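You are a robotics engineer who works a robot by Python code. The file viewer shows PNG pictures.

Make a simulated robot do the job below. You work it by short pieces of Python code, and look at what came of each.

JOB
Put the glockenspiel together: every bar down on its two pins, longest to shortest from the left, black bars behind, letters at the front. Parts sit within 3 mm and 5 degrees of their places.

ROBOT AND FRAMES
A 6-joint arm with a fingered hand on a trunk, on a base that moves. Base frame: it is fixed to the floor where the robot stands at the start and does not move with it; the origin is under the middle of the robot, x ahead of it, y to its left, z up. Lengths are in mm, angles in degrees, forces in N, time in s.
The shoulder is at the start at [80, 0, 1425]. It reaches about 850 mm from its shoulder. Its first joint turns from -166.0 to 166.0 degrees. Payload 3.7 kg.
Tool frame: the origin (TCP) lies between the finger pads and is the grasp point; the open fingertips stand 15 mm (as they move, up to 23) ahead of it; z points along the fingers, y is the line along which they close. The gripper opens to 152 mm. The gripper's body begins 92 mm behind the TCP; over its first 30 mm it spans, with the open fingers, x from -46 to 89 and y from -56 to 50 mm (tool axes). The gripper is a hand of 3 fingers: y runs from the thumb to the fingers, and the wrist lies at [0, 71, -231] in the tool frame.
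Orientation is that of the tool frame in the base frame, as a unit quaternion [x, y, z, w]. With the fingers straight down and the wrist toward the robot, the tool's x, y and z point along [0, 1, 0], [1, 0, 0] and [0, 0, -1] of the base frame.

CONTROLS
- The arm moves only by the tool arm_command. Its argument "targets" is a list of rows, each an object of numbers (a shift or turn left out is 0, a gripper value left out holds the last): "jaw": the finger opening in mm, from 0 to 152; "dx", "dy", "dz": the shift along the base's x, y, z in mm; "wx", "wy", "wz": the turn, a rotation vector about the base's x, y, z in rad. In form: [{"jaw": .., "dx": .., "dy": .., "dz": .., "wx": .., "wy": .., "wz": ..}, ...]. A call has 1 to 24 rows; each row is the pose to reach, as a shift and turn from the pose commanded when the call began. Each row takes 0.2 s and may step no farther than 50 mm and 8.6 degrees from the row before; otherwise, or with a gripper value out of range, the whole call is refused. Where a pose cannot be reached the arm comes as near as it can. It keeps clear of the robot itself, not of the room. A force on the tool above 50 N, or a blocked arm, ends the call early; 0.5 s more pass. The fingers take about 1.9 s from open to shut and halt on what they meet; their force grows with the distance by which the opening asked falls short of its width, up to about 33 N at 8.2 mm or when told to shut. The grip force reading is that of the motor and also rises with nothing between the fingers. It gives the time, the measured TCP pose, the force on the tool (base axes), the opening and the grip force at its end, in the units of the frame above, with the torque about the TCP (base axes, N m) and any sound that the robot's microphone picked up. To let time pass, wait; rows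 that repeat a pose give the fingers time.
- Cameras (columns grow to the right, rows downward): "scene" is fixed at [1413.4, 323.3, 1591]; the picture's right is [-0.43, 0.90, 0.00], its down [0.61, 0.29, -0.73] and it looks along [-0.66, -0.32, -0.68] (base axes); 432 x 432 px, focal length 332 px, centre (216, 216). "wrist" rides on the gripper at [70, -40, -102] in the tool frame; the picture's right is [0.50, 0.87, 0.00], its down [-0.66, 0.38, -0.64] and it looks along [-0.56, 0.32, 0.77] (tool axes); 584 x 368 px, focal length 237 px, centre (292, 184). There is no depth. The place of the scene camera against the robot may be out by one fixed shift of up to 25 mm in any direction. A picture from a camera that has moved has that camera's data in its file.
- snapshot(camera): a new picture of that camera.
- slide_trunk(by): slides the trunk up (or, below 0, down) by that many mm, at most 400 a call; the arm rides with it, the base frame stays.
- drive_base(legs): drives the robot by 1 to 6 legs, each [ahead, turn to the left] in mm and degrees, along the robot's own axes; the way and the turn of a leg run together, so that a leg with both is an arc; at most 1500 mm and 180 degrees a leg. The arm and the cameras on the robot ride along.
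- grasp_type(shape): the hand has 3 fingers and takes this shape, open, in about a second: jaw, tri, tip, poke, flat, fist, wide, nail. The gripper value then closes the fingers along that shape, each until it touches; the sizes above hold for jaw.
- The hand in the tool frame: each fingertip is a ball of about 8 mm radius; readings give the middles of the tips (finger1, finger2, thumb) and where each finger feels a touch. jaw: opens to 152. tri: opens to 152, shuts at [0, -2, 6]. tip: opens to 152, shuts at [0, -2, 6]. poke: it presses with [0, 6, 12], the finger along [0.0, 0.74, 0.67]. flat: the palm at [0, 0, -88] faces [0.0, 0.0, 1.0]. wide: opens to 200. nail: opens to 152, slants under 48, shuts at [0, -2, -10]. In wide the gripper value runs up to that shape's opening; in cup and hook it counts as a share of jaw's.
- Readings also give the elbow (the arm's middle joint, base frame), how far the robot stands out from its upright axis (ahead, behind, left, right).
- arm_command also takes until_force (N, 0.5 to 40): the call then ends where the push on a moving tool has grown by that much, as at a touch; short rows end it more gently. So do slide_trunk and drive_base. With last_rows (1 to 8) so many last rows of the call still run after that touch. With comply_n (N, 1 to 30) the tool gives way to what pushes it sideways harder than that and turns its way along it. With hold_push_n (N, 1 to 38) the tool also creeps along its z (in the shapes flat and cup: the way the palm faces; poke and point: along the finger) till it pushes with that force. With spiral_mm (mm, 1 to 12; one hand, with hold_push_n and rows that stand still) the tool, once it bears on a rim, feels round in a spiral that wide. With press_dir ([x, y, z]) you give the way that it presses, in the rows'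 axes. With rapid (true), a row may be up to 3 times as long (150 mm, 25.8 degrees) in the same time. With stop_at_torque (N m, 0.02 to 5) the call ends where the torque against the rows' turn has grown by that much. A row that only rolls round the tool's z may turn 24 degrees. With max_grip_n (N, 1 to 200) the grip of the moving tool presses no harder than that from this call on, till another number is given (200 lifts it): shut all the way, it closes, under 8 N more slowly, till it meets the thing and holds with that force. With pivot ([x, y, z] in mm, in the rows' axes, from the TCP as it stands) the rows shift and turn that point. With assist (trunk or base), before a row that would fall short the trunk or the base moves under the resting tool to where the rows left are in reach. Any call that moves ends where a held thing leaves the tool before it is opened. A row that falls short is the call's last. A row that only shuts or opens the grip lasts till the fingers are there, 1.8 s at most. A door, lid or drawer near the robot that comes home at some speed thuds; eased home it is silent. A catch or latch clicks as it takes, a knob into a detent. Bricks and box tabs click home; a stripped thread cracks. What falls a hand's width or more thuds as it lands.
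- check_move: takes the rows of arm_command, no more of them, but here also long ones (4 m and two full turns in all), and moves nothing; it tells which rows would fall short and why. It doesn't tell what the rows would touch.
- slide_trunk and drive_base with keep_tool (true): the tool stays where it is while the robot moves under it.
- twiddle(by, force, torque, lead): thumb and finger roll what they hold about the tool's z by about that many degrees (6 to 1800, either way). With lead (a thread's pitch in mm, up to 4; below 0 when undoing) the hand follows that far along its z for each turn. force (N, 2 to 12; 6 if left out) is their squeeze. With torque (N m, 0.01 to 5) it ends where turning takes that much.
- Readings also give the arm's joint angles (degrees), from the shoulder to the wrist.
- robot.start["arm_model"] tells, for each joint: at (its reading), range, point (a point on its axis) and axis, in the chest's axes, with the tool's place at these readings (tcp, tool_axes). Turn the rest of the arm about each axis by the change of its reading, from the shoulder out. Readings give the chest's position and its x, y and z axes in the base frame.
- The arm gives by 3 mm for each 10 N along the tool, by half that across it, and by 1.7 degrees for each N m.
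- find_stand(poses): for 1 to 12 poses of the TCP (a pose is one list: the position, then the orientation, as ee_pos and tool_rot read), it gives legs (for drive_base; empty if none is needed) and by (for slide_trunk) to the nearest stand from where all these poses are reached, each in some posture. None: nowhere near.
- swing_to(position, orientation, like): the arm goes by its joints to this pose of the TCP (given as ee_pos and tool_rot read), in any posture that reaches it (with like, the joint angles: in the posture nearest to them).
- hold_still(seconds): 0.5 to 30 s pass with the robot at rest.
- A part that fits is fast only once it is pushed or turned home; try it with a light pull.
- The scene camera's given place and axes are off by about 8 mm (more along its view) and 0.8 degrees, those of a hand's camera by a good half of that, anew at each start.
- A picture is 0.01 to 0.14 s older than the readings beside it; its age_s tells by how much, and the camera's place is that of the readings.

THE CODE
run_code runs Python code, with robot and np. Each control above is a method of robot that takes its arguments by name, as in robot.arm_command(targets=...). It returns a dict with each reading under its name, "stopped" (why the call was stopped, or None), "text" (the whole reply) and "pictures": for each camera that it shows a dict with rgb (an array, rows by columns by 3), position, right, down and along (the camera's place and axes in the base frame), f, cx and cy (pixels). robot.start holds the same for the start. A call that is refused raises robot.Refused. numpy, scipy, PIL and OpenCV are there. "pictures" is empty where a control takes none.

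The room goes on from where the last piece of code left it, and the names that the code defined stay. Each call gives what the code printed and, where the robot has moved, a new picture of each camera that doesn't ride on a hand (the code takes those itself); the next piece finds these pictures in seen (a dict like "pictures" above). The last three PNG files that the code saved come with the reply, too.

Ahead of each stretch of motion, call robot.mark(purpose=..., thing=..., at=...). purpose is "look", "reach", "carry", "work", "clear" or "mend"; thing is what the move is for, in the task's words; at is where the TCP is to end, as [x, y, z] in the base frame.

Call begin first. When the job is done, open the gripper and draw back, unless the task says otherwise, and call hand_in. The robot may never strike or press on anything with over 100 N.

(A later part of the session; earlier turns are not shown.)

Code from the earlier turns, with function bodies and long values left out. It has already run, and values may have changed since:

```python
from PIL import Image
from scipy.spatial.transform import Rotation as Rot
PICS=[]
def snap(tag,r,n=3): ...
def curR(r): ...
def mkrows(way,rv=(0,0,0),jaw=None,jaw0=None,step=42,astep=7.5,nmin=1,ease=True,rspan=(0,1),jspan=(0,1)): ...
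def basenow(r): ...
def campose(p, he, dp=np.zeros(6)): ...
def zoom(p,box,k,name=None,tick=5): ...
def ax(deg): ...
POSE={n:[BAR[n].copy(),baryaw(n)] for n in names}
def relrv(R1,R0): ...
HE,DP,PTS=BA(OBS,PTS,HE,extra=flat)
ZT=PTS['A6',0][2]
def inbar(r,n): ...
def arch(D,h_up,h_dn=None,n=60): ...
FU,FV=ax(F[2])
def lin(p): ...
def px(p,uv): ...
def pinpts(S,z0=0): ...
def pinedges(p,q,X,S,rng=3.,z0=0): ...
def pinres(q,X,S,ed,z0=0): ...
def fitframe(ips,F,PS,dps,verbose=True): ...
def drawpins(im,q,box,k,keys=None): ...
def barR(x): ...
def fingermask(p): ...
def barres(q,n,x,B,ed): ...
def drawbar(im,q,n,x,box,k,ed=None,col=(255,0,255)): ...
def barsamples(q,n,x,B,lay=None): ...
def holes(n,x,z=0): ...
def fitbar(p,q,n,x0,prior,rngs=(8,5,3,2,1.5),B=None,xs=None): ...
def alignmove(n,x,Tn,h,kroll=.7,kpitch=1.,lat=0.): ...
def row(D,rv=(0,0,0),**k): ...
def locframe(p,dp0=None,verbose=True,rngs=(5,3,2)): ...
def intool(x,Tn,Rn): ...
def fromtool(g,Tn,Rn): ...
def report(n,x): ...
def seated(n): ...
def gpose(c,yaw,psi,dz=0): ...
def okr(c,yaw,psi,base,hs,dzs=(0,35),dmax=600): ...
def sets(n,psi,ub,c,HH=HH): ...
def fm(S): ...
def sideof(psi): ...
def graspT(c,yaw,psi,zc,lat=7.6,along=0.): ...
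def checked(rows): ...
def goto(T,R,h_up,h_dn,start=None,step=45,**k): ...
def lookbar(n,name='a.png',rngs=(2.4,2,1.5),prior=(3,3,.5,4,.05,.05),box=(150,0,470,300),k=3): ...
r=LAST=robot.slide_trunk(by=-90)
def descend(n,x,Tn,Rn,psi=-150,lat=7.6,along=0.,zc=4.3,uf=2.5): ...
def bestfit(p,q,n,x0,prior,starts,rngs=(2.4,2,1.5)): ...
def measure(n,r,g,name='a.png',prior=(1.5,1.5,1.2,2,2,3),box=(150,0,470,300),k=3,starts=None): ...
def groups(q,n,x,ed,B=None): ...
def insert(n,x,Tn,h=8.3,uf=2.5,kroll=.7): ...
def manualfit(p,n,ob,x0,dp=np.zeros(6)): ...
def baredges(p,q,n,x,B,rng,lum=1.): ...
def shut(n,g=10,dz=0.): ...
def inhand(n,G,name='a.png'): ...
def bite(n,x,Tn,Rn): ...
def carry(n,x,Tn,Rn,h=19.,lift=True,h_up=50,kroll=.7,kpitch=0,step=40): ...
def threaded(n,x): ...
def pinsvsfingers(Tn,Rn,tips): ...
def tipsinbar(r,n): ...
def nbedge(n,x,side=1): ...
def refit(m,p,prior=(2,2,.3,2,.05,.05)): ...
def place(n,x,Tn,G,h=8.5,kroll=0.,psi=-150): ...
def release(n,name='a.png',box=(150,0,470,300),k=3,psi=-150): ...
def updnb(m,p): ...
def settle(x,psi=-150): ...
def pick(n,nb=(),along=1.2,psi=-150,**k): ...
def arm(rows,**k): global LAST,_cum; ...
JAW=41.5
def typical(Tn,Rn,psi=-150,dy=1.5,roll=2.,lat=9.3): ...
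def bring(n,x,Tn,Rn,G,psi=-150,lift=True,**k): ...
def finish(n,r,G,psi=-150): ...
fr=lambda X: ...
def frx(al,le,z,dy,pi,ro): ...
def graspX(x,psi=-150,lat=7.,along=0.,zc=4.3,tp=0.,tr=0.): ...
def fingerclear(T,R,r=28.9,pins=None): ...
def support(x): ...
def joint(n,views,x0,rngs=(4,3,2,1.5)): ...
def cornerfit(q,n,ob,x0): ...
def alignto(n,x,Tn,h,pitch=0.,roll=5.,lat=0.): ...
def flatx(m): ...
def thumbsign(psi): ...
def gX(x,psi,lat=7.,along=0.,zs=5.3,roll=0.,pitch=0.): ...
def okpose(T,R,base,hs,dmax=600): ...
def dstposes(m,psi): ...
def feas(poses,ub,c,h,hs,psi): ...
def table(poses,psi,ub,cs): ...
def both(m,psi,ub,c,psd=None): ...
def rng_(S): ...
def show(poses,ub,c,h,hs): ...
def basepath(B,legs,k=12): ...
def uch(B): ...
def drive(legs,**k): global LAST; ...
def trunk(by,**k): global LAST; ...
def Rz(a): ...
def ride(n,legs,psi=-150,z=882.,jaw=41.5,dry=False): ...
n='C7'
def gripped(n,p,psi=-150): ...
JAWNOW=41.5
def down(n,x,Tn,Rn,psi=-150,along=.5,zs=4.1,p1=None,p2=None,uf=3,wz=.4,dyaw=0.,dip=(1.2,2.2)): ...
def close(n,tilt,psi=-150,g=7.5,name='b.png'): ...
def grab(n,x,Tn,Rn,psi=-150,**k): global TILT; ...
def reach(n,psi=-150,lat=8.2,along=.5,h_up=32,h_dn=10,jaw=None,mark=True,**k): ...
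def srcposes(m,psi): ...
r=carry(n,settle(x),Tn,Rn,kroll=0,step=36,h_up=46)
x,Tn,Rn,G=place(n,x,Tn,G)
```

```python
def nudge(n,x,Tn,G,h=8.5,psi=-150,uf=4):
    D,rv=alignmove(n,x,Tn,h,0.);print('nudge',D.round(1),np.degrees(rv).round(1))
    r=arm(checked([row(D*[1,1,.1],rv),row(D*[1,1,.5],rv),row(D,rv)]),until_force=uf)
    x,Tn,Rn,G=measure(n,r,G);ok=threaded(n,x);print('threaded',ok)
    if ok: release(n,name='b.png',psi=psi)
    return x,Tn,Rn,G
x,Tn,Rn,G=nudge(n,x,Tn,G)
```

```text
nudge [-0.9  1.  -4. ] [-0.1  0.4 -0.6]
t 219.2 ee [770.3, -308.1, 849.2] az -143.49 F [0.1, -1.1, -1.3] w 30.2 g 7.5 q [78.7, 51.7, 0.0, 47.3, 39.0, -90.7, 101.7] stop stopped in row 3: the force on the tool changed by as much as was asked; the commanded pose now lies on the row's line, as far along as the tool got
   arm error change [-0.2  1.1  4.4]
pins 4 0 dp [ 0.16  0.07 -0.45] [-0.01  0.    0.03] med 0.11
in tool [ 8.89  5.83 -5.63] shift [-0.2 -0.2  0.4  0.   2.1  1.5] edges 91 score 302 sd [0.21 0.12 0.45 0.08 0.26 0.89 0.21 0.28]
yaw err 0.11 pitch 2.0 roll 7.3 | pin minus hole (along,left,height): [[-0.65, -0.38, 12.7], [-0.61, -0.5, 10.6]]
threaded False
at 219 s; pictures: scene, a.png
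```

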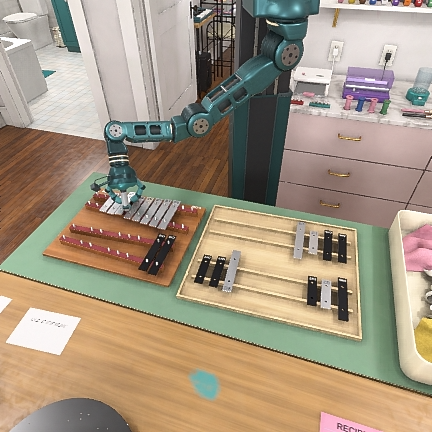

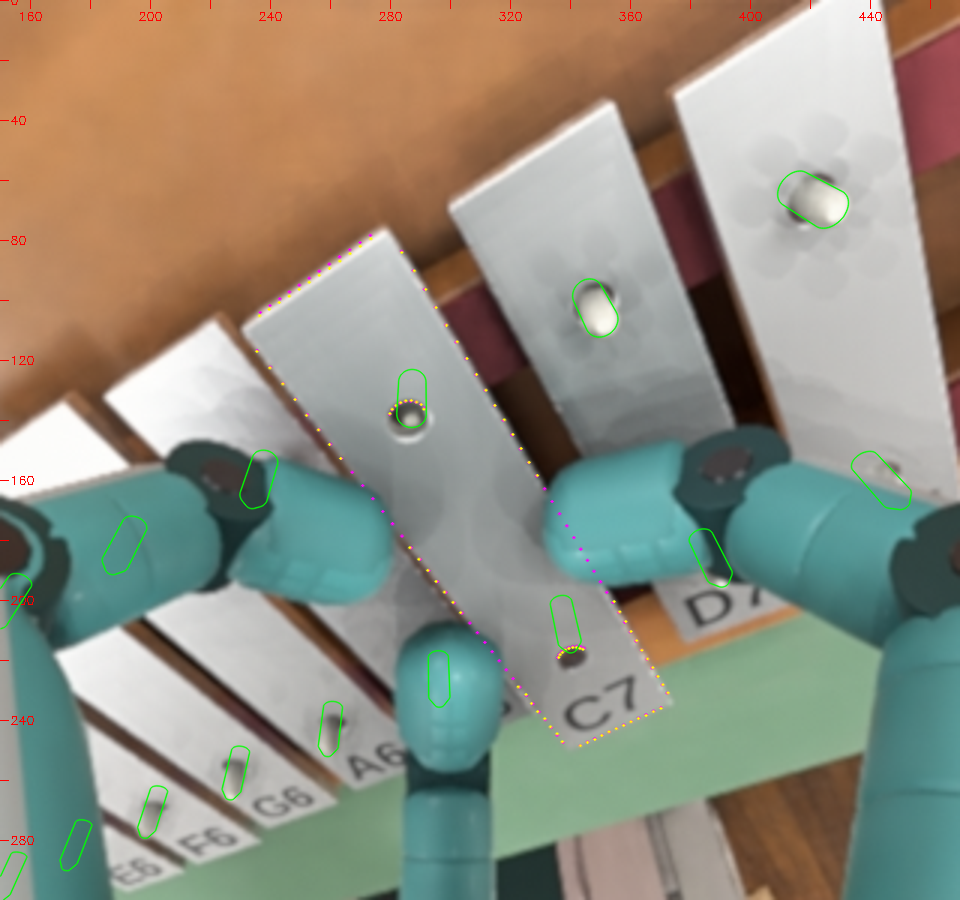

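```python
print(LAST.get('touch'))
D,rv=alignmove(n,x,Tn,8.6,0.,kpitch=.7);D=D-FU*.35-FV*0;print(D.round(1),np.degrees(rv).round(1))
r=arm(checked([row(D*[1,1,.0]),row(D*[1,1,.3],rv*.5),row(D*[1,1,.7],rv),row(D,rv)]),until_force=4);print(r.get('touch'))
x,Tn,Rn,G=measure(n,r,G);print('threaded',threaded(n,x))
```

```text
[[16.7, 14.3, -0.8], [-8.9, 10.9, -4.6], [4.2, -15.2, -4.0]]
[-0.9 -0.4 -3. ] [ 0.2 -1.4 -0.1]
t 220.3 ee [769.5, -308.5, 842.9] az -143.47 F [0.3, -0.7, 1.0] w 30.2 g 4.9 q [79.3, 50.3, 0.0, 49.1, 40.3, -90.4, 101.1] stop None
   arm error change [ 0.1  0.  -3.3]
[[17.4, 14.6, -2.0], [-13.6, 11.8, -3.7], [5.4, -15.8, -3.2]]
pins 4 0 dp [0.07 0.15 1.23] [ 0.08  0.01 -0.01] med 0.11
in tool [ 8.29  5.98 -4.83] shift [-0.4  0.4 -0.8  0.1 -1.6 -2.1] edges 92 score 281 sd [0.16 0.1  0.38 0.09 0.24 0.79 0.4  0.33]
yaw err 0.2 pitch -1.2 roll 5.4 | pin minus hole (along,left,height): [[0.55, -0.45, 6.4], [0.56, -0.67, 7.7]]
threaded True
at 220 s; pictures: scene, a.png
```

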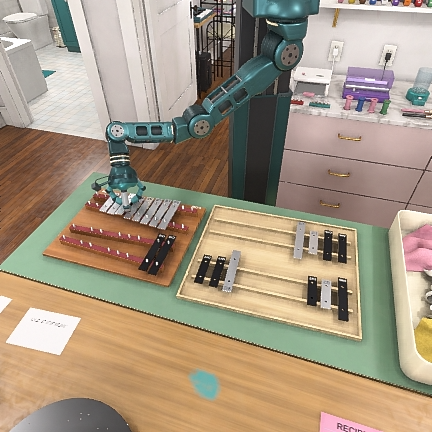

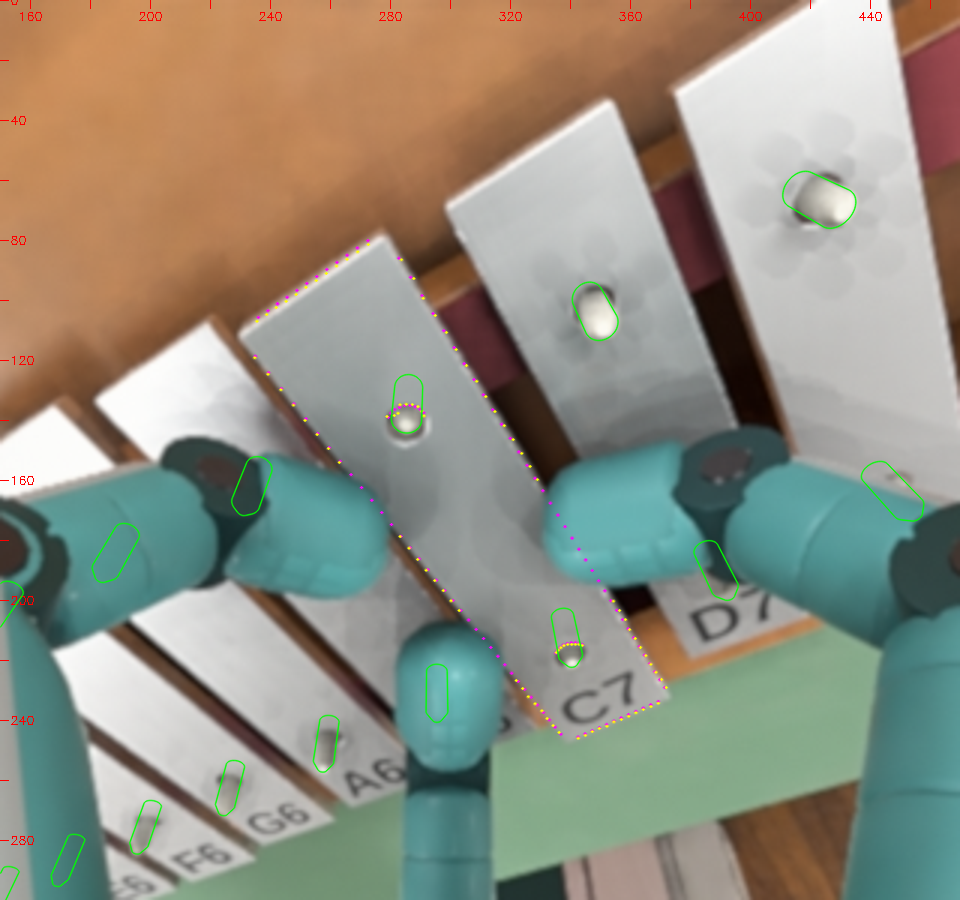

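```python
xs=release(n)
legs=[[0,31.2],[31.5,0]]
ride('C6',legs,dry=True)
E=basepath(basenow(LAST)[0],legs)[-1];ub,c,h=uch(E)
for m,hs in(('C6',1256),('F#6',1256),('F#6',1225)): print(m,hs,show(srcposes(m,-150),ub,c,h,hs))
print(show(dstposes('C6',-150),ub,c,h,1256))
```

```text
t 221.9 ee [770.6, -309.2, 843.9] az -143.48 F [1.7, -1.1, 3.3] w 37.8 g 0.0 q [79.2, 51.0, 0.0, 47.8, 40.2, -90.1, 100.8] stop None
   arm error change [0.9 0.5 0.2]
37.71219600798314 [[22.7, 13.6, -10.4], [-24.2, 13.6, -10.3], [-0.2, -27.7, -10.1]] [None, [-35.9, 19.3, -5.4], None]
pins 4 0 dp [ 0.39 -0.14  1.23] [-0.01  0.02 -0.03] med 0.14
SEATED? C7 score 297 yaw err -0.34 pitch -0.1 roll -1.5 | pin minus hole (along,left,height): [[0.81, -0.58, -0.9], [0.81, -0.21, -0.7]]
ride way u,v [(707, -114), (713, -51), (711, 12), (699, 74), (680, 134), (684, 140), (689, 147), (693, 153), (697, 160)] end stand [268.1 -13.6  56. ] max u 268.1
C6 1256 d383 q5 -90 q6 165.6 elb(414,929) | d397 q5 -89 q6 165.4 elb(416,929) | d374 q5 -96 q6 166.8 elb(432,935)
F#6 1256 d581 q5 -58 q6 168.0 elb(577,1064) | d594 q5 -54 q6 167.4 elb(587,1082) | d577 q5 -64 q6 168.9 elb(582,1072)
F#6 1225 d571 q5 -64 q6 168.9 elb(578,1035) | d584 q5 -61 q6 168.5 elb(585,1048) | d569 q5 -69 q6 169.6 elb(584,1046)
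d483 q5 -101 q6 124.5 elb(468,979) | d472 q5 -105 q6 128.0 elb(477,988)
at 222 s; pictures: scene, a.png
```

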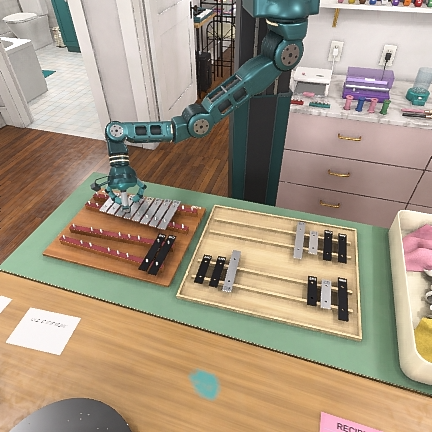

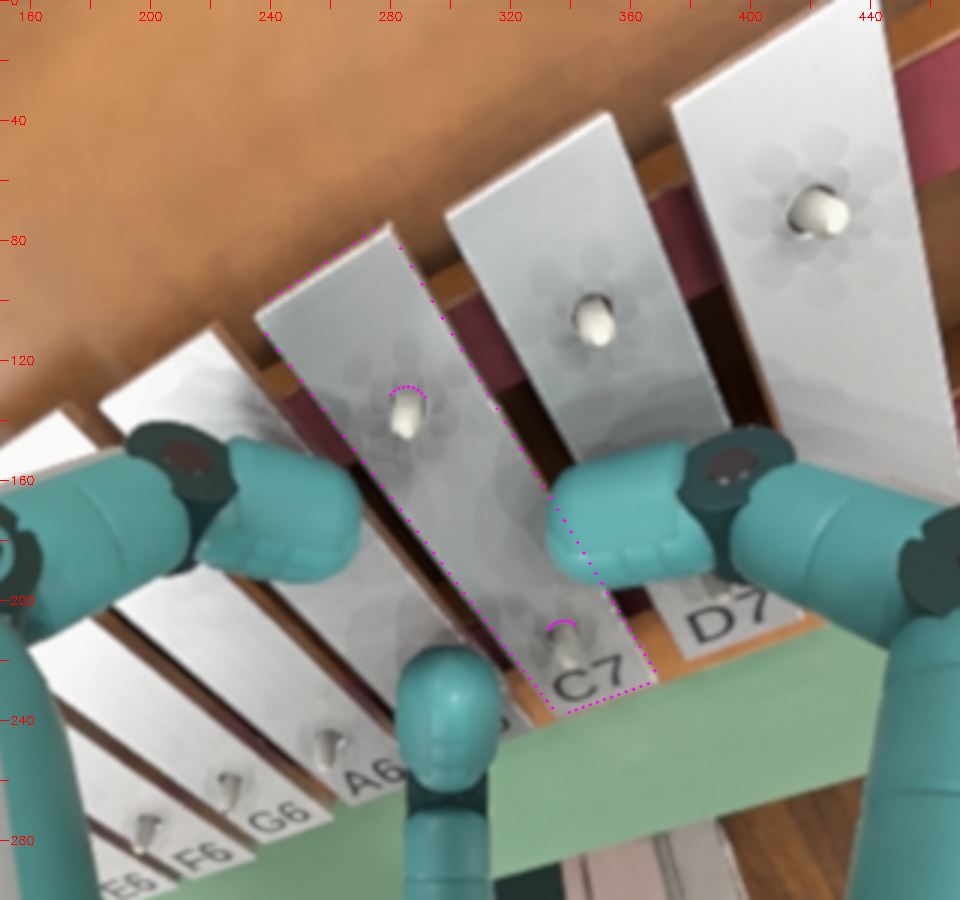

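```python
n='C6';r=ride(n,[[8,31.2],[22,0]])
if not r['stopped']:
    x,Tn,Rn=reach(n,h_up=0,mark=False);updnb('F7',PICS[-1]);print(nbedge(n,x))
```

```text
ride way u,v [(708, -111), (716, -47), (714, 17), (704, 80), (685, 142), (688, 146), (691, 151), (694, 155), (697, 160)] end stand [268.8 -16.3  56. ] max u 268.8
t 224.1 ee [716.3, 1.0, 883.9] az -171.76 F [-0.3, 0.4, -0.5] w 40.7 g 0.1 q [40.9, 17.3, 0.0, 121.7, 7.7, -101.1, 167.7] stop None
   arm error change [-0.6 -0.1  1.9]
t 226.6 ee [659.4, 264.8, 883.8] az -140.08 F [0.3, -0.4, -0.3] w 41.2 g 0.1 q [40.9, 17.2, 0.0, 121.6, 7.6, -100.7, 167.4] stop None
   stand [266.1 -21.5  56.4] hs 1256.5 None
t 227.6 ee [666.8, 274.3, 833.4] az -140.05 F [-0.9, 0.2, 0.6] w 41.2 g 0.0 q [42.3, 12.7, 0.0, 115.0, 10.4, -89.1, 166.4] stop None
   arm error change [2.8 5.6 0.1]
[[25.2, 14.3, -9.9], [-24.8, 14.9, -10.5], [-0.6, -28.7, -9.8]]
C6 seen minus map [ 0.82 -0.35 -0.28  0.02 -0.02 -0.  ] edges 106 score 363 med 0.26
 neighbour F7 [ 0.5 -0.4  0.   0.4  0.  -0. ] score 160 sd [0.2  0.14 0.27 0.15]
(array([29.99021934, 30.28339598, 30.57657262]), 'F7')
at 228 s; pictures: scene, a.png
```

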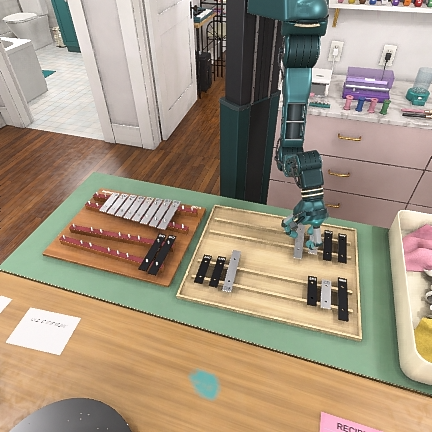

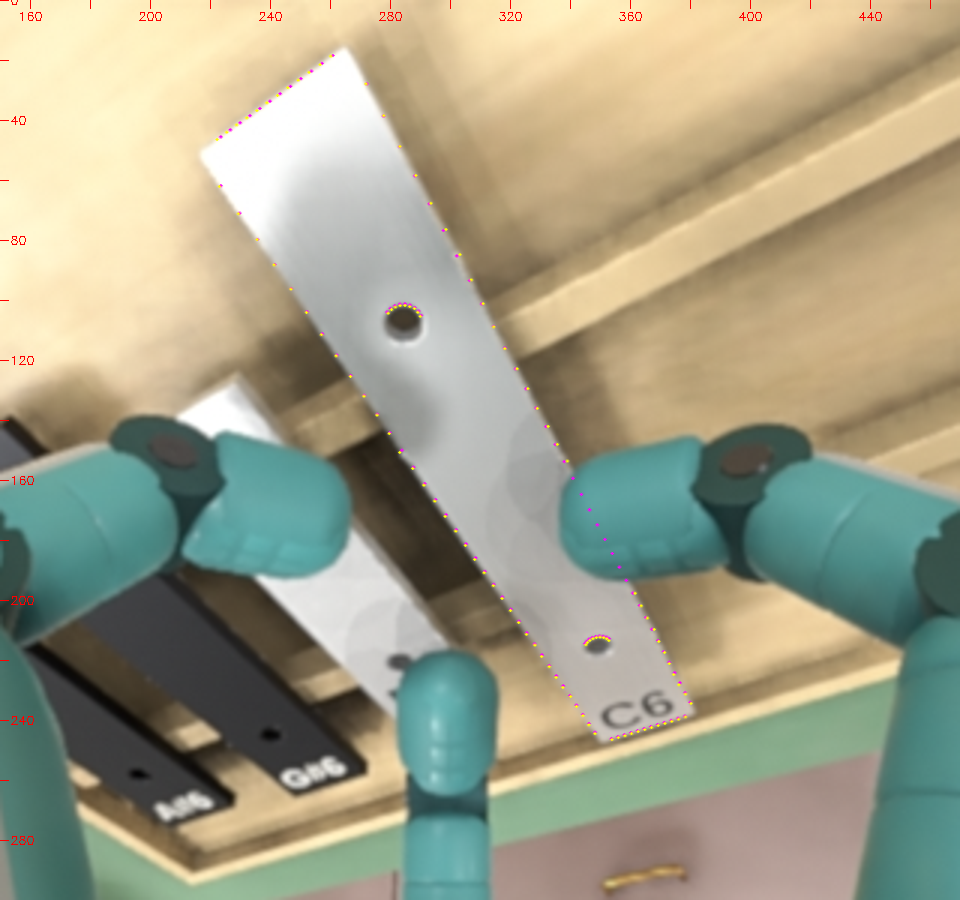

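```python
print(uch(basenow(LAST)[0]))
x,Tn,Rn,G=grab(n,x,Tn,Rn)
```

```text
[267.1 -16.8  56.3]
edge 30.0 pair 22.8 19.2 single -20.6 -24.2 other edge 60.0
t 228.9 ee [663.0, 264.3, 818.6] az -140.05 F [0.1, -0.2, 0.5] w 41.2 g 0.0 q [44.0, 10.5, 0.0, 114.4, 12.0, -86.5, 164.7] stop None
   arm error change [-2.  -0.5 -0.2]
descend [ -1.8  -9.5 -14.6] [ 0.4  0.2 -0.1]
tips [[-1.7, -24.5, 4.2], [-27.3, 18.5, 4.9], [22.6, 19.4, 4.1]] touch []
t 230.2 ee [663.6, 262.8, 817.0] az -139.95 F [0.1, -0.3, 2.5] w 31.9 g 5.4 q [43.7, 12.2, 0.0, 112.6, 11.1, -88.9, 165.1] stop None
   arm error change [ 0.9 -1.2 -1. ]
tips [[-0.5, -24.3, 3.3], [-18.9, 13.7, 3.8], [19.5, 15.7, 2.8]] touch [[-2.7, -18.4, -2.0], [-17.9, 6.3, -3.2], [16.5, 7.6, -3.7]]
[[24.1, 13.2, -10.1], [-18.0, 10.0, -10.6], [-0.4, -24.2, -11.2]]
gripped: moved by [ 0.6 -6.1  0.4  2.5  0.3 -0.3] score 294 in tool [ 8.6  3.9 -6.9]
touch in bar axes [[-2.8, -12.0, -1.8], [-16.8, 13.4, -3.0], [17.5, 13.1, -3.3]]
at 230 s; pictures: scene, b.png
```

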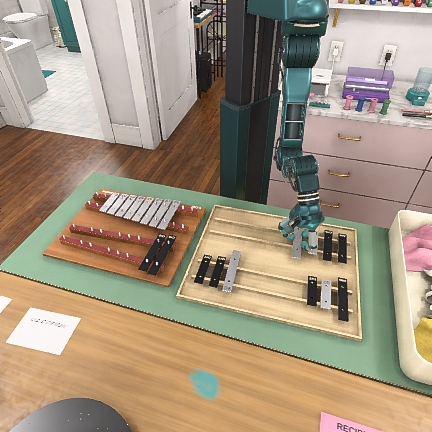

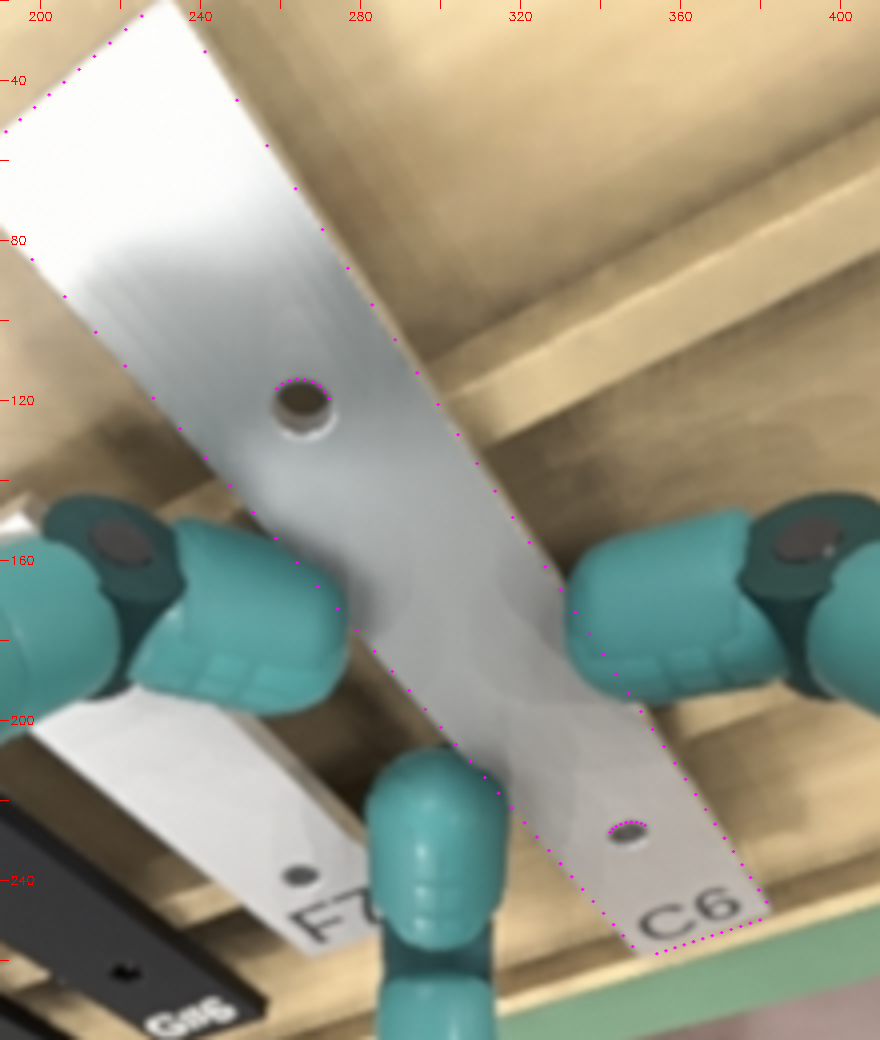

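```python
def lift(n,G,name='a.png'):
    robot.mark(purpose='carry',thing='bar '+n,at=(seated(n)[:3]+[0,8,4]).round().tolist())
    r=arm([row([0,0,2.5]),row([0,0,7.])]);print(r['fingertips']);return inhand(n,G,name)
x,Tn,Rn,G=lift(n,G)
```

```text
t 231.1 ee [664.4, 262.7, 824.5] az -139.94 F [-0.2, 0.4, -0.4] w 31.1 g 6.4 q [43.7, 12.9, 0.0, 113.4, 11.1, -90.3, 165.5] stop None
   arm error change [ 0.8 -0.1  0.5]
[[23.3, 12.8, -8.5], [-17.0, 10.0, -10.3], [-0.1, -23.1, -11.2]]
[667.6 254.  831.   11.8   1.1   4.3] [ 9.1  3.7 -5.8] 326 {'s+': 0.38, 'e+': 0.4, 'h+': 0.3, 's-': 0.46, 'e-': 0.34, 'h-': 0.63}
touch in bar axes [[-5.5, -11.4, -2.5], [-16.0, 12.7, -3.5], [16.4, 13.3, -3.2]]
at 231 s; pictures: scene, a.png
```

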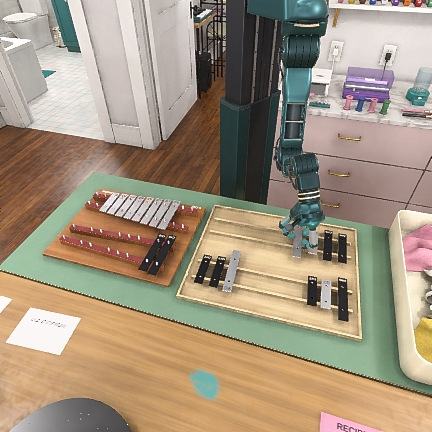

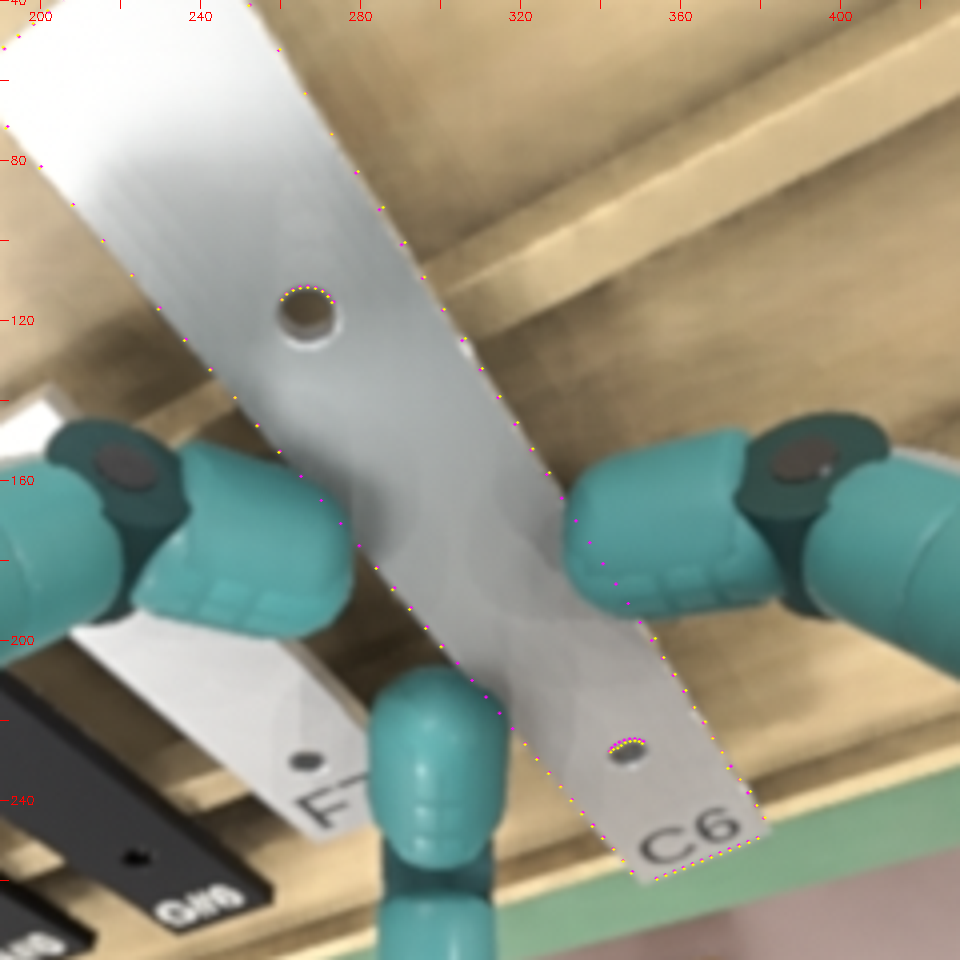

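```python
r=carry(n,x,Tn,Rn,kroll=0,kpitch=1,lift=False,step=34,h_up=42)
x,Tn,Rn,G=measure(n,r,G);bite(n,x,Tn,Rn)
```

```text
t 234.4 ee [735.8, -87.7, 855.8] az -143.65 F [0.3, 0.2, 0.2] w 30.3 g 7.3 q [95.5, 30.1, 0.0, 92.0, 35.3, -101.6, 127.1] stop None
   arm error change [-0.8 -0.   0.7]
[[23.3, 12.8, -8.5], [-16.3, 10.2, -10.7], [0.3, -23.2, -11.5]] [[17.1, 14.0, -2.1], [-9.5, 10.7, -3.2], [4.3, -16.0, -3.4]]
pins 1 0 dp [-0.47 -0.09  0.21] [-0.    0.01  0.  ] med 0.16
in tool [ 9.53  3.74 -6.65] shift [ 0.2 -0.3  0.9 -0.3  1.6 -1.6] edges 88 score 264 sd [0.05 0.09 0.34 0.08 0.17 0.79 0.1  0.36]
yaw err -0.14 pitch 1.5 roll 2.5 | pin minus hole (along,left,height): [[1.09, 0.47, 21.5], [1.12, 0.69, 19.2]]
touch in bar axes [[-5.4, -11.8, -3.8], [-15.2, 13.2, -4.4], [14.9, 13.8, -4.1]]
at 234 s; pictures: scene, a.png
```

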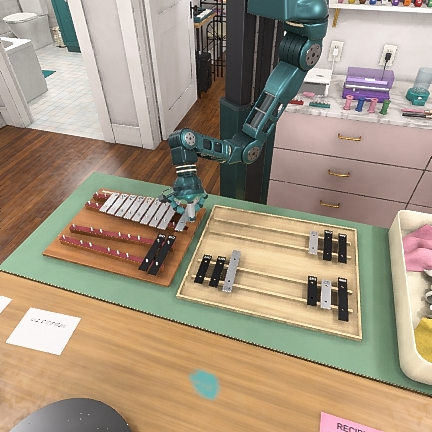

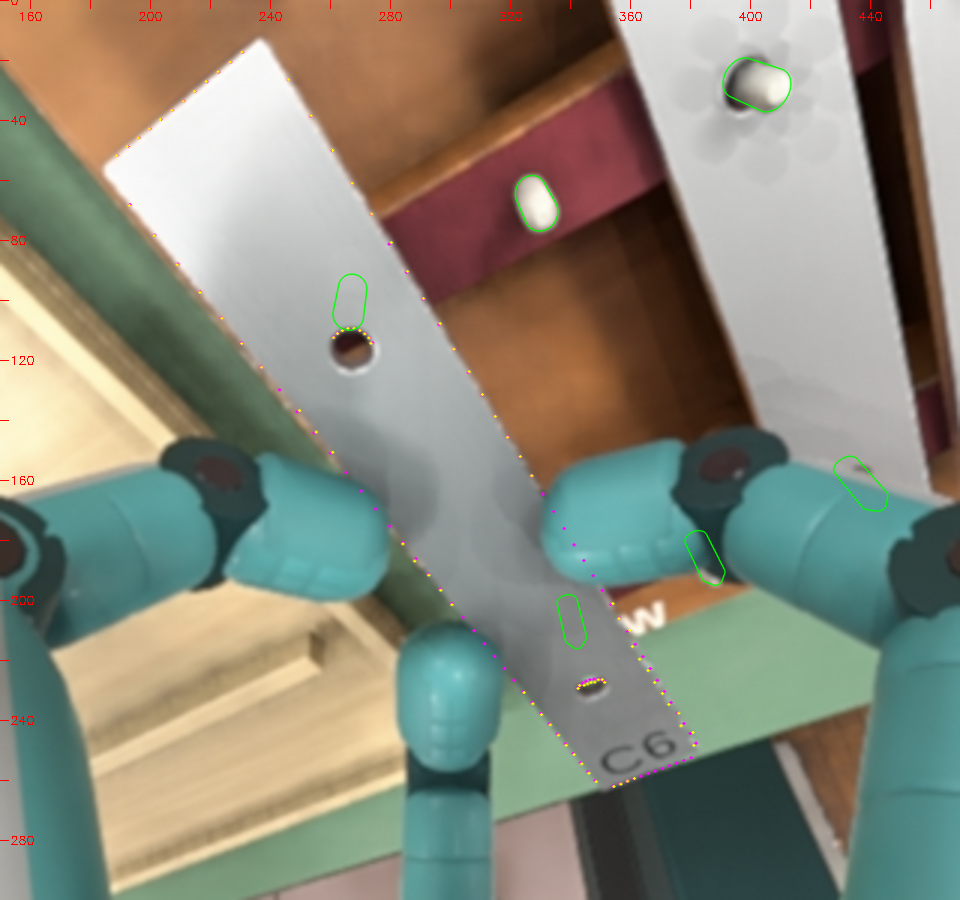

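```python
x,Tn,Rn,G=place(n,x,Tn,G,h=7.5)
```

```text
insert [  1.1   0.8 -12.9] [ 0.2 -1.5  0.1]
t 236.0 ee [738.2, -86.3, 841.5] az -143.75 F [-0.1, -0.2, -1.1] w 30.3 g 7.3 q [95.8, 28.7, 0.0, 91.0, 36.0, -98.9, 125.4] stop None
   arm error change [ 1.3  0.6 -1.4]
[[17.6, 14.7, -3.1], [-10.1, 11.2, -3.0], [5.2, -15.9, -4.4]]
pins 2 0 dp [-0.14 -0.38 -0.26] [-0.   -0.02 -0.  ] med 0.18
in tool [ 9.25  3.83 -6.03] shift [-0.2  0.2 -0.6  0.3  0.4  1.7] edges 96 score 301 sd [0.05 0.11 0.33 0.07 0.15 0.75 0.32 0.23]
yaw err 0.08 pitch 0.6 roll 4.4 | pin minus hole (along,left,height): [[-0.42, -0.49, 5.6], [-0.41, -0.61, 4.8]]
threaded True
t 237.4 ee [736.8, -86.9, 842.4] az -143.75 F [-0.2, -0.1, 0.3] w 36.4 g 0.0 q [95.8, 28.8, 0.0, 90.9, 36.1, -98.9, 125.4] stop None
   arm error change [-1.6  0.6  0.1]
37.16878783647414 [[22.5, 13.2, -10.0], [-23.8, 13.3, -9.4], [0.4, -26.9, -10.4]] None
pins 2 0 dp [0.32 0.55 0.27] [0.   0.   0.03] med 0.18
SEATED? C6 score 325 yaw err 0.49 pitch 0.2 roll -0.7 | pin minus hole (along,left,height): [[-0.13, 0.07, -0.5], [-0.12, -0.68, -0.8]]
at 237 s; pictures: scene, a.png, b.png
```

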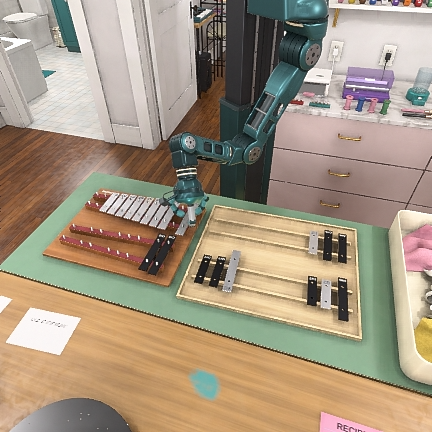

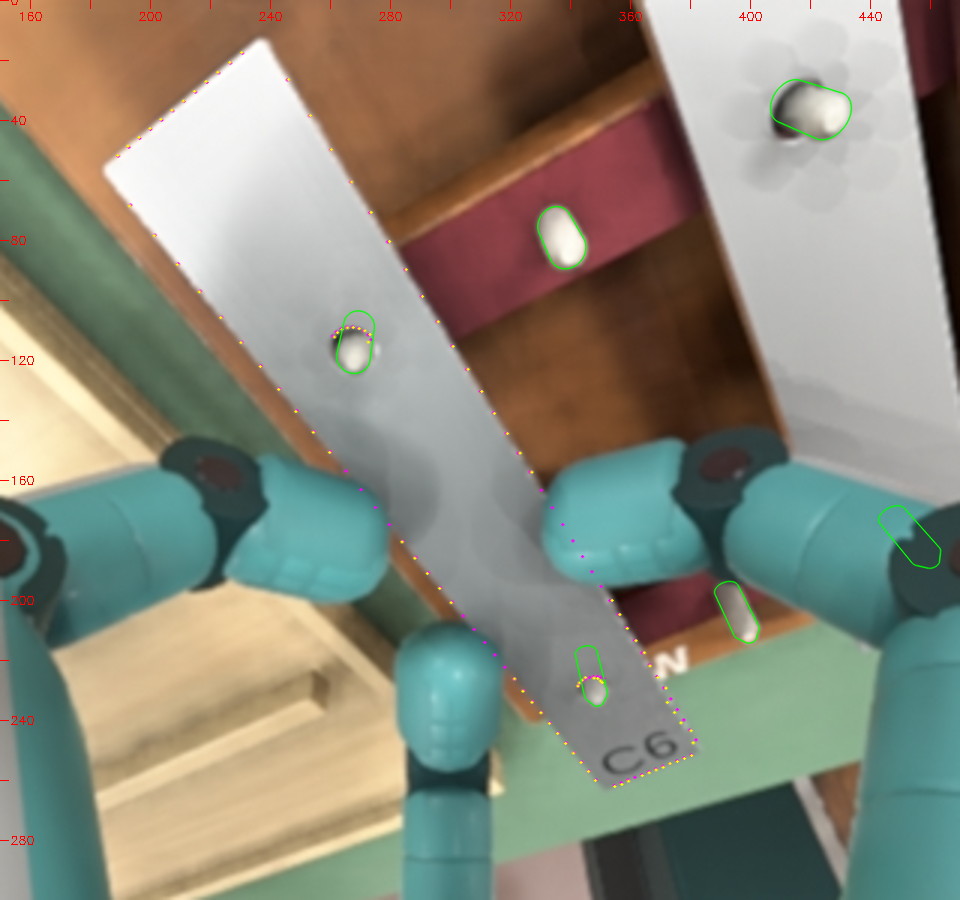

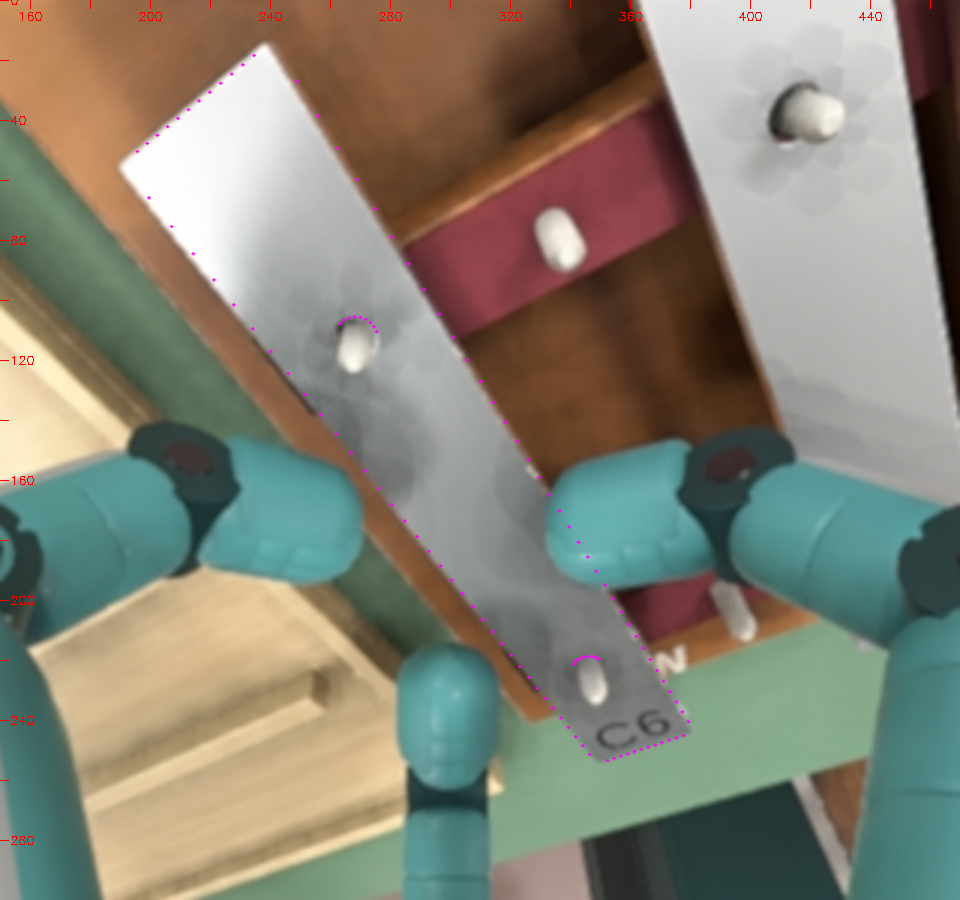

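```python
ub,c,h=uch(basenow(LAST)[0]);print(ub,c,h)
for h in(4,-4,-12,-20):
    print(h,'F#6 dst',[show(dstposes('F#6',-150)[:1],ub,c,h,hs) for hs in(1256,1230)])
    for hs in(1375,1390,1405): print('    D6',hs,show(srcposes('D6',-150)[1:2],ub,c,h,hs),'dst',show([gX(seated('D6'),30,10,0,z_) for z_ in(13,24,35)],ub,c,h,hs))
n='F#6';x,Tn,Rn=reach(n);updnb('G7',PICS[-1]);print(nbedge(n,x,-1))
```

```text
267.2 -16.8 56.3
4 F#6 dst ['d608 q5 None q6 None elb(0,0)', 'd601 q5 -76 q6 111.5 elb(606,1104)']
    D6 1375 d572 q5 -57 q6 134.3 elb(560,1107) dst d562 q5 -112 q6 -62.2 elb(539,1107) | d556 q5 -115 q6 -63.8 elb(538,1106) | d551 q5 -117 q6 -65.4 elb(538,1105)
    D6 1390 d581 q5 -53 q6 132.0 elb(565,1126) dst d570 q5 -109 q6 -59.9 elb(542,1124) | d564 q5 -112 q6 -61.6 elb(540,1122) | d558 q5 -114 q6 -63.2 elb(539,1121)
    D6 1405 d590 q5 -49 q6 129.0 elb(572,1147) dst d578 q5 -106 q6 -57.6 elb(545,1142) | d572 q5 -109 q6 -59.3 elb(543,1139) | d566 q5 -111 q6 -61.0 elb(540,1138)
-4 F#6 dst ['d602 q5 -73 q6 110.2 elb(605,1119)', 'd595 q5 -79 q6 114.6 elb(603,1086)']
    D6 1375 d572 q5 -56 q6 135.9 elb(560,1106) dst d558 q5 -114 q6 -61.6 elb(537,1103) | d552 q5 -116 q6 -63.2 elb(536,1102) | d546 q5 -118 q6 -64.8 elb(535,1102)
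    D6 1390 d580 q5 -52 q6 133.6 elb(564,1125) dst d566 q5 -111 q6 -59.4 elb(539,1119) | d560 q5 -113 q6 -61.1 elb(537,1118) | d554 q5 -115 q6 -62.7 elb(536,1117)
    D6 1405 d589 q5 -48 q6 130.7 elb(571,1146) dst d574 q5 -108 q6 -57.1 elb(542,1137) | d568 q5 -110 q6 -58.8 elb(539,1135) | d562 q5 -112 q6 -60.5 elb(538,1133)
-12 F#6 dst ['d597 q5 -75 q6 113.1 elb(601,1104)', 'd590 q5 -80 q6 116.8 elb(600,1075)']
    D6 1375 d572 q5 -55 q6 137.2 elb(560,1107) dst d555 q5 -115 q6 -60.8 elb(534,1100) | d549 q5 -117 q6 -62.4 elb(533,1099) | d544 q5 -119 q6 -64.0 elb(533,1099)
    D6 1390 d581 q5 -52 q6 135.0 elb(564,1126) dst d563 q5 -112 q6 -58.6 elb(536,1117) | d557 q5 -114 q6 -60.2 elb(534,1115) | d552 q5 -116 q6 -61.8 elb(533,1115)
    D6 1405 d590 q5 -47 q6 132.1 elb(572,1147) dst d572 q5 -109 q6 -56.3 elb(539,1134) | d566 q5 -111 q6 -58.0 elb(537,1132) | d560 q5 -114 q6 -59.6 elb(535,1131)
-20 F#6 dst ['d594 q5 -76 q6 115.0 elb(598,1096)', 'd587 q5 -80 q6 118.5 elb(597,1069)']
    D6 1375 d575 q5 -54 q6 138.3 elb(560,1110) dst d554 q5 -116 q6 -59.7 elb(531,1099) | d548 q5 -118 q6 -61.3 elb(531,1098) | d543 q5 -120 q6 -62.9 elb(530,1098)
    D6 1390 d583 q5 -50 q6 136.0 elb(565,1129) dst d562 q5 -113 q6 -57.5 elb(533,1116) | d556 q5 -115 q6 -59.1 elb(532,1114) | d550 q5 -117 q6 -60.7 elb(531,1114)
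    D6 1405 d592 q5 -46 q6 133.0 elb(573,1151) dst d571 q5 -110 q6 -55.3 elb(536,1133) | d565 q5 -112 q6 -56.9 elb(534,1131) | d559 q5 -114 q6 -58.5 elb(532,1130)
t 240.8 ee [828.6, 427.0, 832.4] az -139.65 F [0.8, 0.1, 0.8] w 40.1 g 0.1 q [34.2, 51.0, 0.0, 45.5, 6.9, -56.8, 168.9] stop None
   arm error change [ 1.6  0.3 -0.9]
[[25.3, 15.9, -10.0], [-25.7, 14.8, -10.0], [-0.3, -29.2, -9.5]]
F#6 seen minus map [-0.05 -1.36 -0.01 -0.39 -0.   -0.  ] edges 105 score 270 med 0.3
 neighbour G7 [ 0.  -2.1 -0.7  0.1 -0.  -0. ] score 201 sd [0.21 0.1  0.45 0.1 ]
(array([30.89870398, 31.33516591, 31.77162785]), 'G7')
at 241 s; pictures: scene, a.png
```

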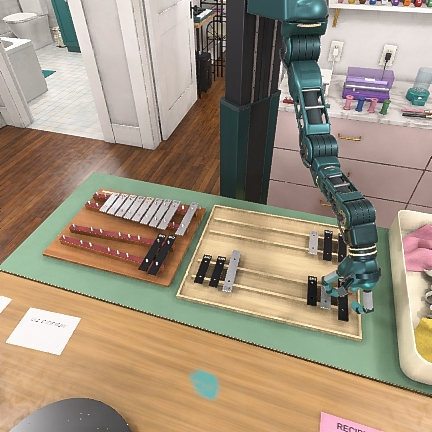

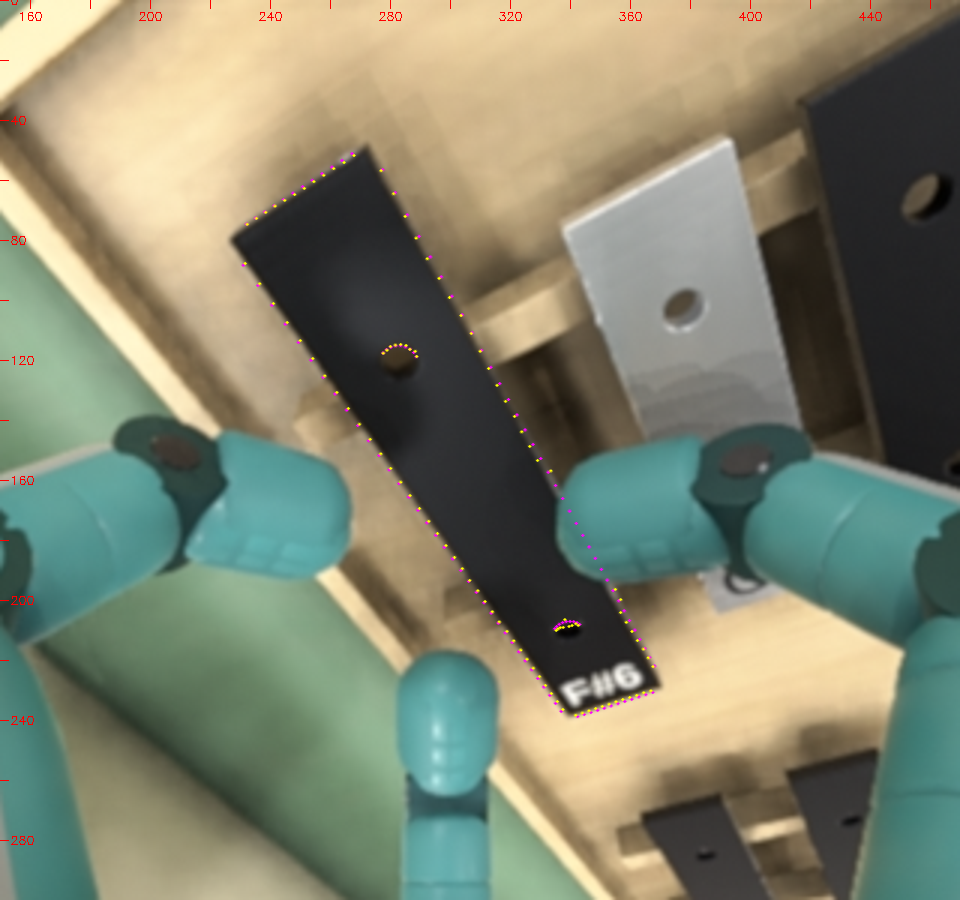

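```python
def span(psi=-150):
    tp=np.array(LAST['fingertips']);rr=np.hypot(tp[:,0],tp[:,1]);ip=[1,2] if psi in(-150,30) else [0,1]
    return rr[ip].mean()/2+rr[[i for i in range(3) if i not in ip][0]]
sp_=span()
x,Tn,Rn,G=grab(n,x,Tn,Rn,p1=sp_-21.3,p2=sp_-18.8,zs=4.,dyaw=.5)
```

```text
edge 60.0 pair 23.3 25.8 single -21.3 -18.8 other edge 31.3
t 242.0 ee [826.3, 427.9, 818.9] az -138.77 F [0.0, -0.9, 0.1] w 40.1 g 0.1 q [34.6, 50.7, 0.0, 43.1, 8.6, -54.6, 167.2] stop None
   arm error change [-0.2 -0.1  1. ]
descend [ -2.1   1.  -14.5] [0.1 0.3 0.5]
tips [[-0.4, -19.1, 4.5], [-25.6, 25.2, 4.8], [25.2, 26.0, 4.1]] touch []
t 243.2 ee [826.3, 427.7, 819.2] az -138.81 F [0.4, 0.4, 0.8] w 30.3 g 7.8 q [34.4, 53.8, 0.0, 37.1, 8.0, -53.9, 167.3] stop None
   arm error change [0.3 0.1 0.9]
tips [[1.1, -15.5, 6.0], [-16.1, 20.4, 4.9], [19.1, 22.2, 4.4]] touch [[-3.2, -10.8, -1.9], [-14.4, 13.5, -1.7], [16.4, 14.5, -2.5]]
[[22.8, 13.0, -10.8], [-16.8, 9.4, -9.5], [-0.4, -21.8, -10.3]]
gripped: moved by [-0.4  0.3  0.5  3.1  0.4  0.1] score 239 in tool [ 8.4  5.1 -5. ]
touch in bar axes [[-4.1, -11.4, -1.9], [-14.0, 13.4, -1.8], [16.8, 12.8, -2.5]]
at 243 s; pictures: scene, b.png
```

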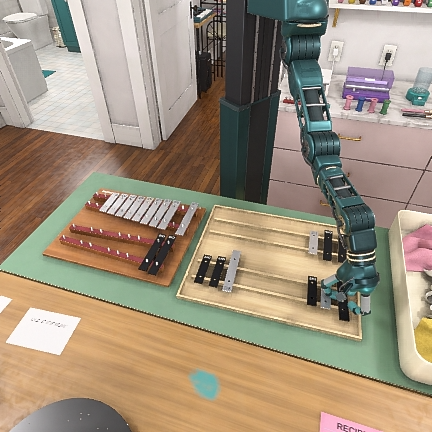

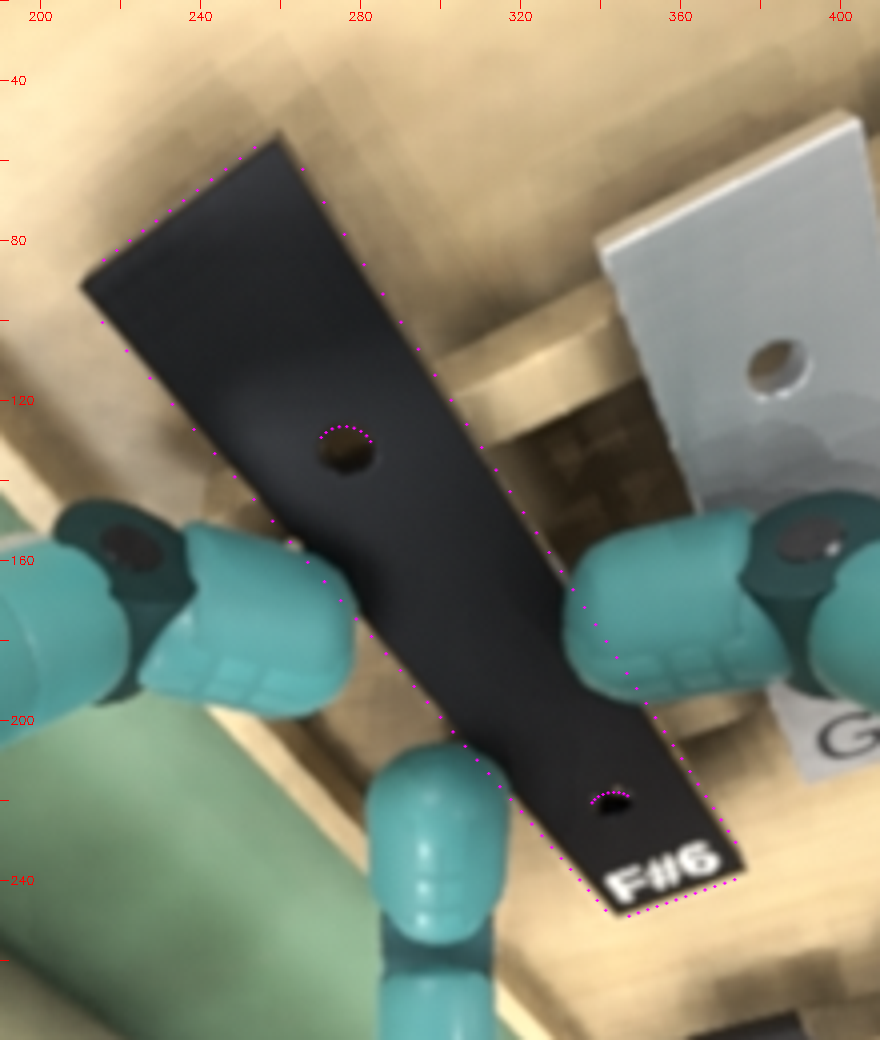

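```python
print(LAST.get('touch'))
def deepen(x,Tn,Rn,psi=-150,d_pair=1.4,d_single=.4):
    s=sideof(psi);a_,b_=ax(x[3]);ang=-(d_pair-d_single)/25*s;rv=a_*ang;c=x[:3]-b_*12.5*s
    return c+Rot.from_rotvec(rv).apply(Tn-c)-Tn-[0,0,d_single],rv
D,rv=deepen(x,Tn,Rn);print(D.round(1),np.degrees(rv).round(1))
r=arm(checked([row(D*.6,rv*.6),row(D,rv)]));inbar(r,n);print(r['fingertips'])
p=snap('grip'+n,r);x,Tn,Rn=gripped(n,p);bite(n,x,Tn,Rn);G=intool(x,Tn,Rn)
x,Tn,Rn,G=lift(n,G)
```

```text
[[16.6, 14.0, -2.8], [-10.0, 11.2, -2.9], [4.9, -15.8, -3.2]]
[ 0.1 -0.2 -1.3] [-2.2 -0.5 -0. ]
t 244.1 ee [824.8, 425.3, 819.3] az -138.77 F [-0.2, 0.7, 1.3] w 26.7 g 7.5 q [33.5, 55.0, 0.0, 34.5, 5.3, -53.1, 168.2] stop None
   arm error change [-1.6 -2.2  1.4]
tips [[-1.5, -14.9, 6.6], [-11.7, 15.8, 9.0], [17.4, 19.4, 5.3]] touch [[2.4, -11.0, -0.3], None, [14.8, 12.8, -2.3]]
[[20.6, 12.5, -10.2], [-10.9, 5.7, -14.1], [0.8, -21.4, -11.5]]
gripped: moved by [ 0.1 -0.8  2.7  1.5 -0.1 -7.9] score 94 in tool [ 9.2  4.4 -7.3]
touch in bar axes [[2.6, -9.3, -4.5], None, [15.6, 14.2, -3.2]]
t 244.9 ee [823.7, 426.4, 823.8] az -138.87 F [-0.1, -0.9, -1.4] w 25.2 g 7.4 q [33.5, 54.3, 0.0, 37.3, 5.2, -55.1, 168.4] stop None
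   arm error change [-1.1  1.1 -2.5]
[[20.5, 11.6, -9.3], [-10.9, 5.7, -14.1], [0.8, -21.4, -11.5]]
[827.6 416.2 835.3  12.5  -1.8  -5.3] [  9.9   5.1 -10.7] 105 {'s+': -0.35, 'e+': -0.39, 'h+': -0.88, 's-': -0.74, 'e-': -0.37, 'h-': -0.41}
touch in bar axes [[4.0, -7.1, -9.6], None, [15.3, 14.8, -7.7]]
at 245 s; pictures: scene, a.png
```

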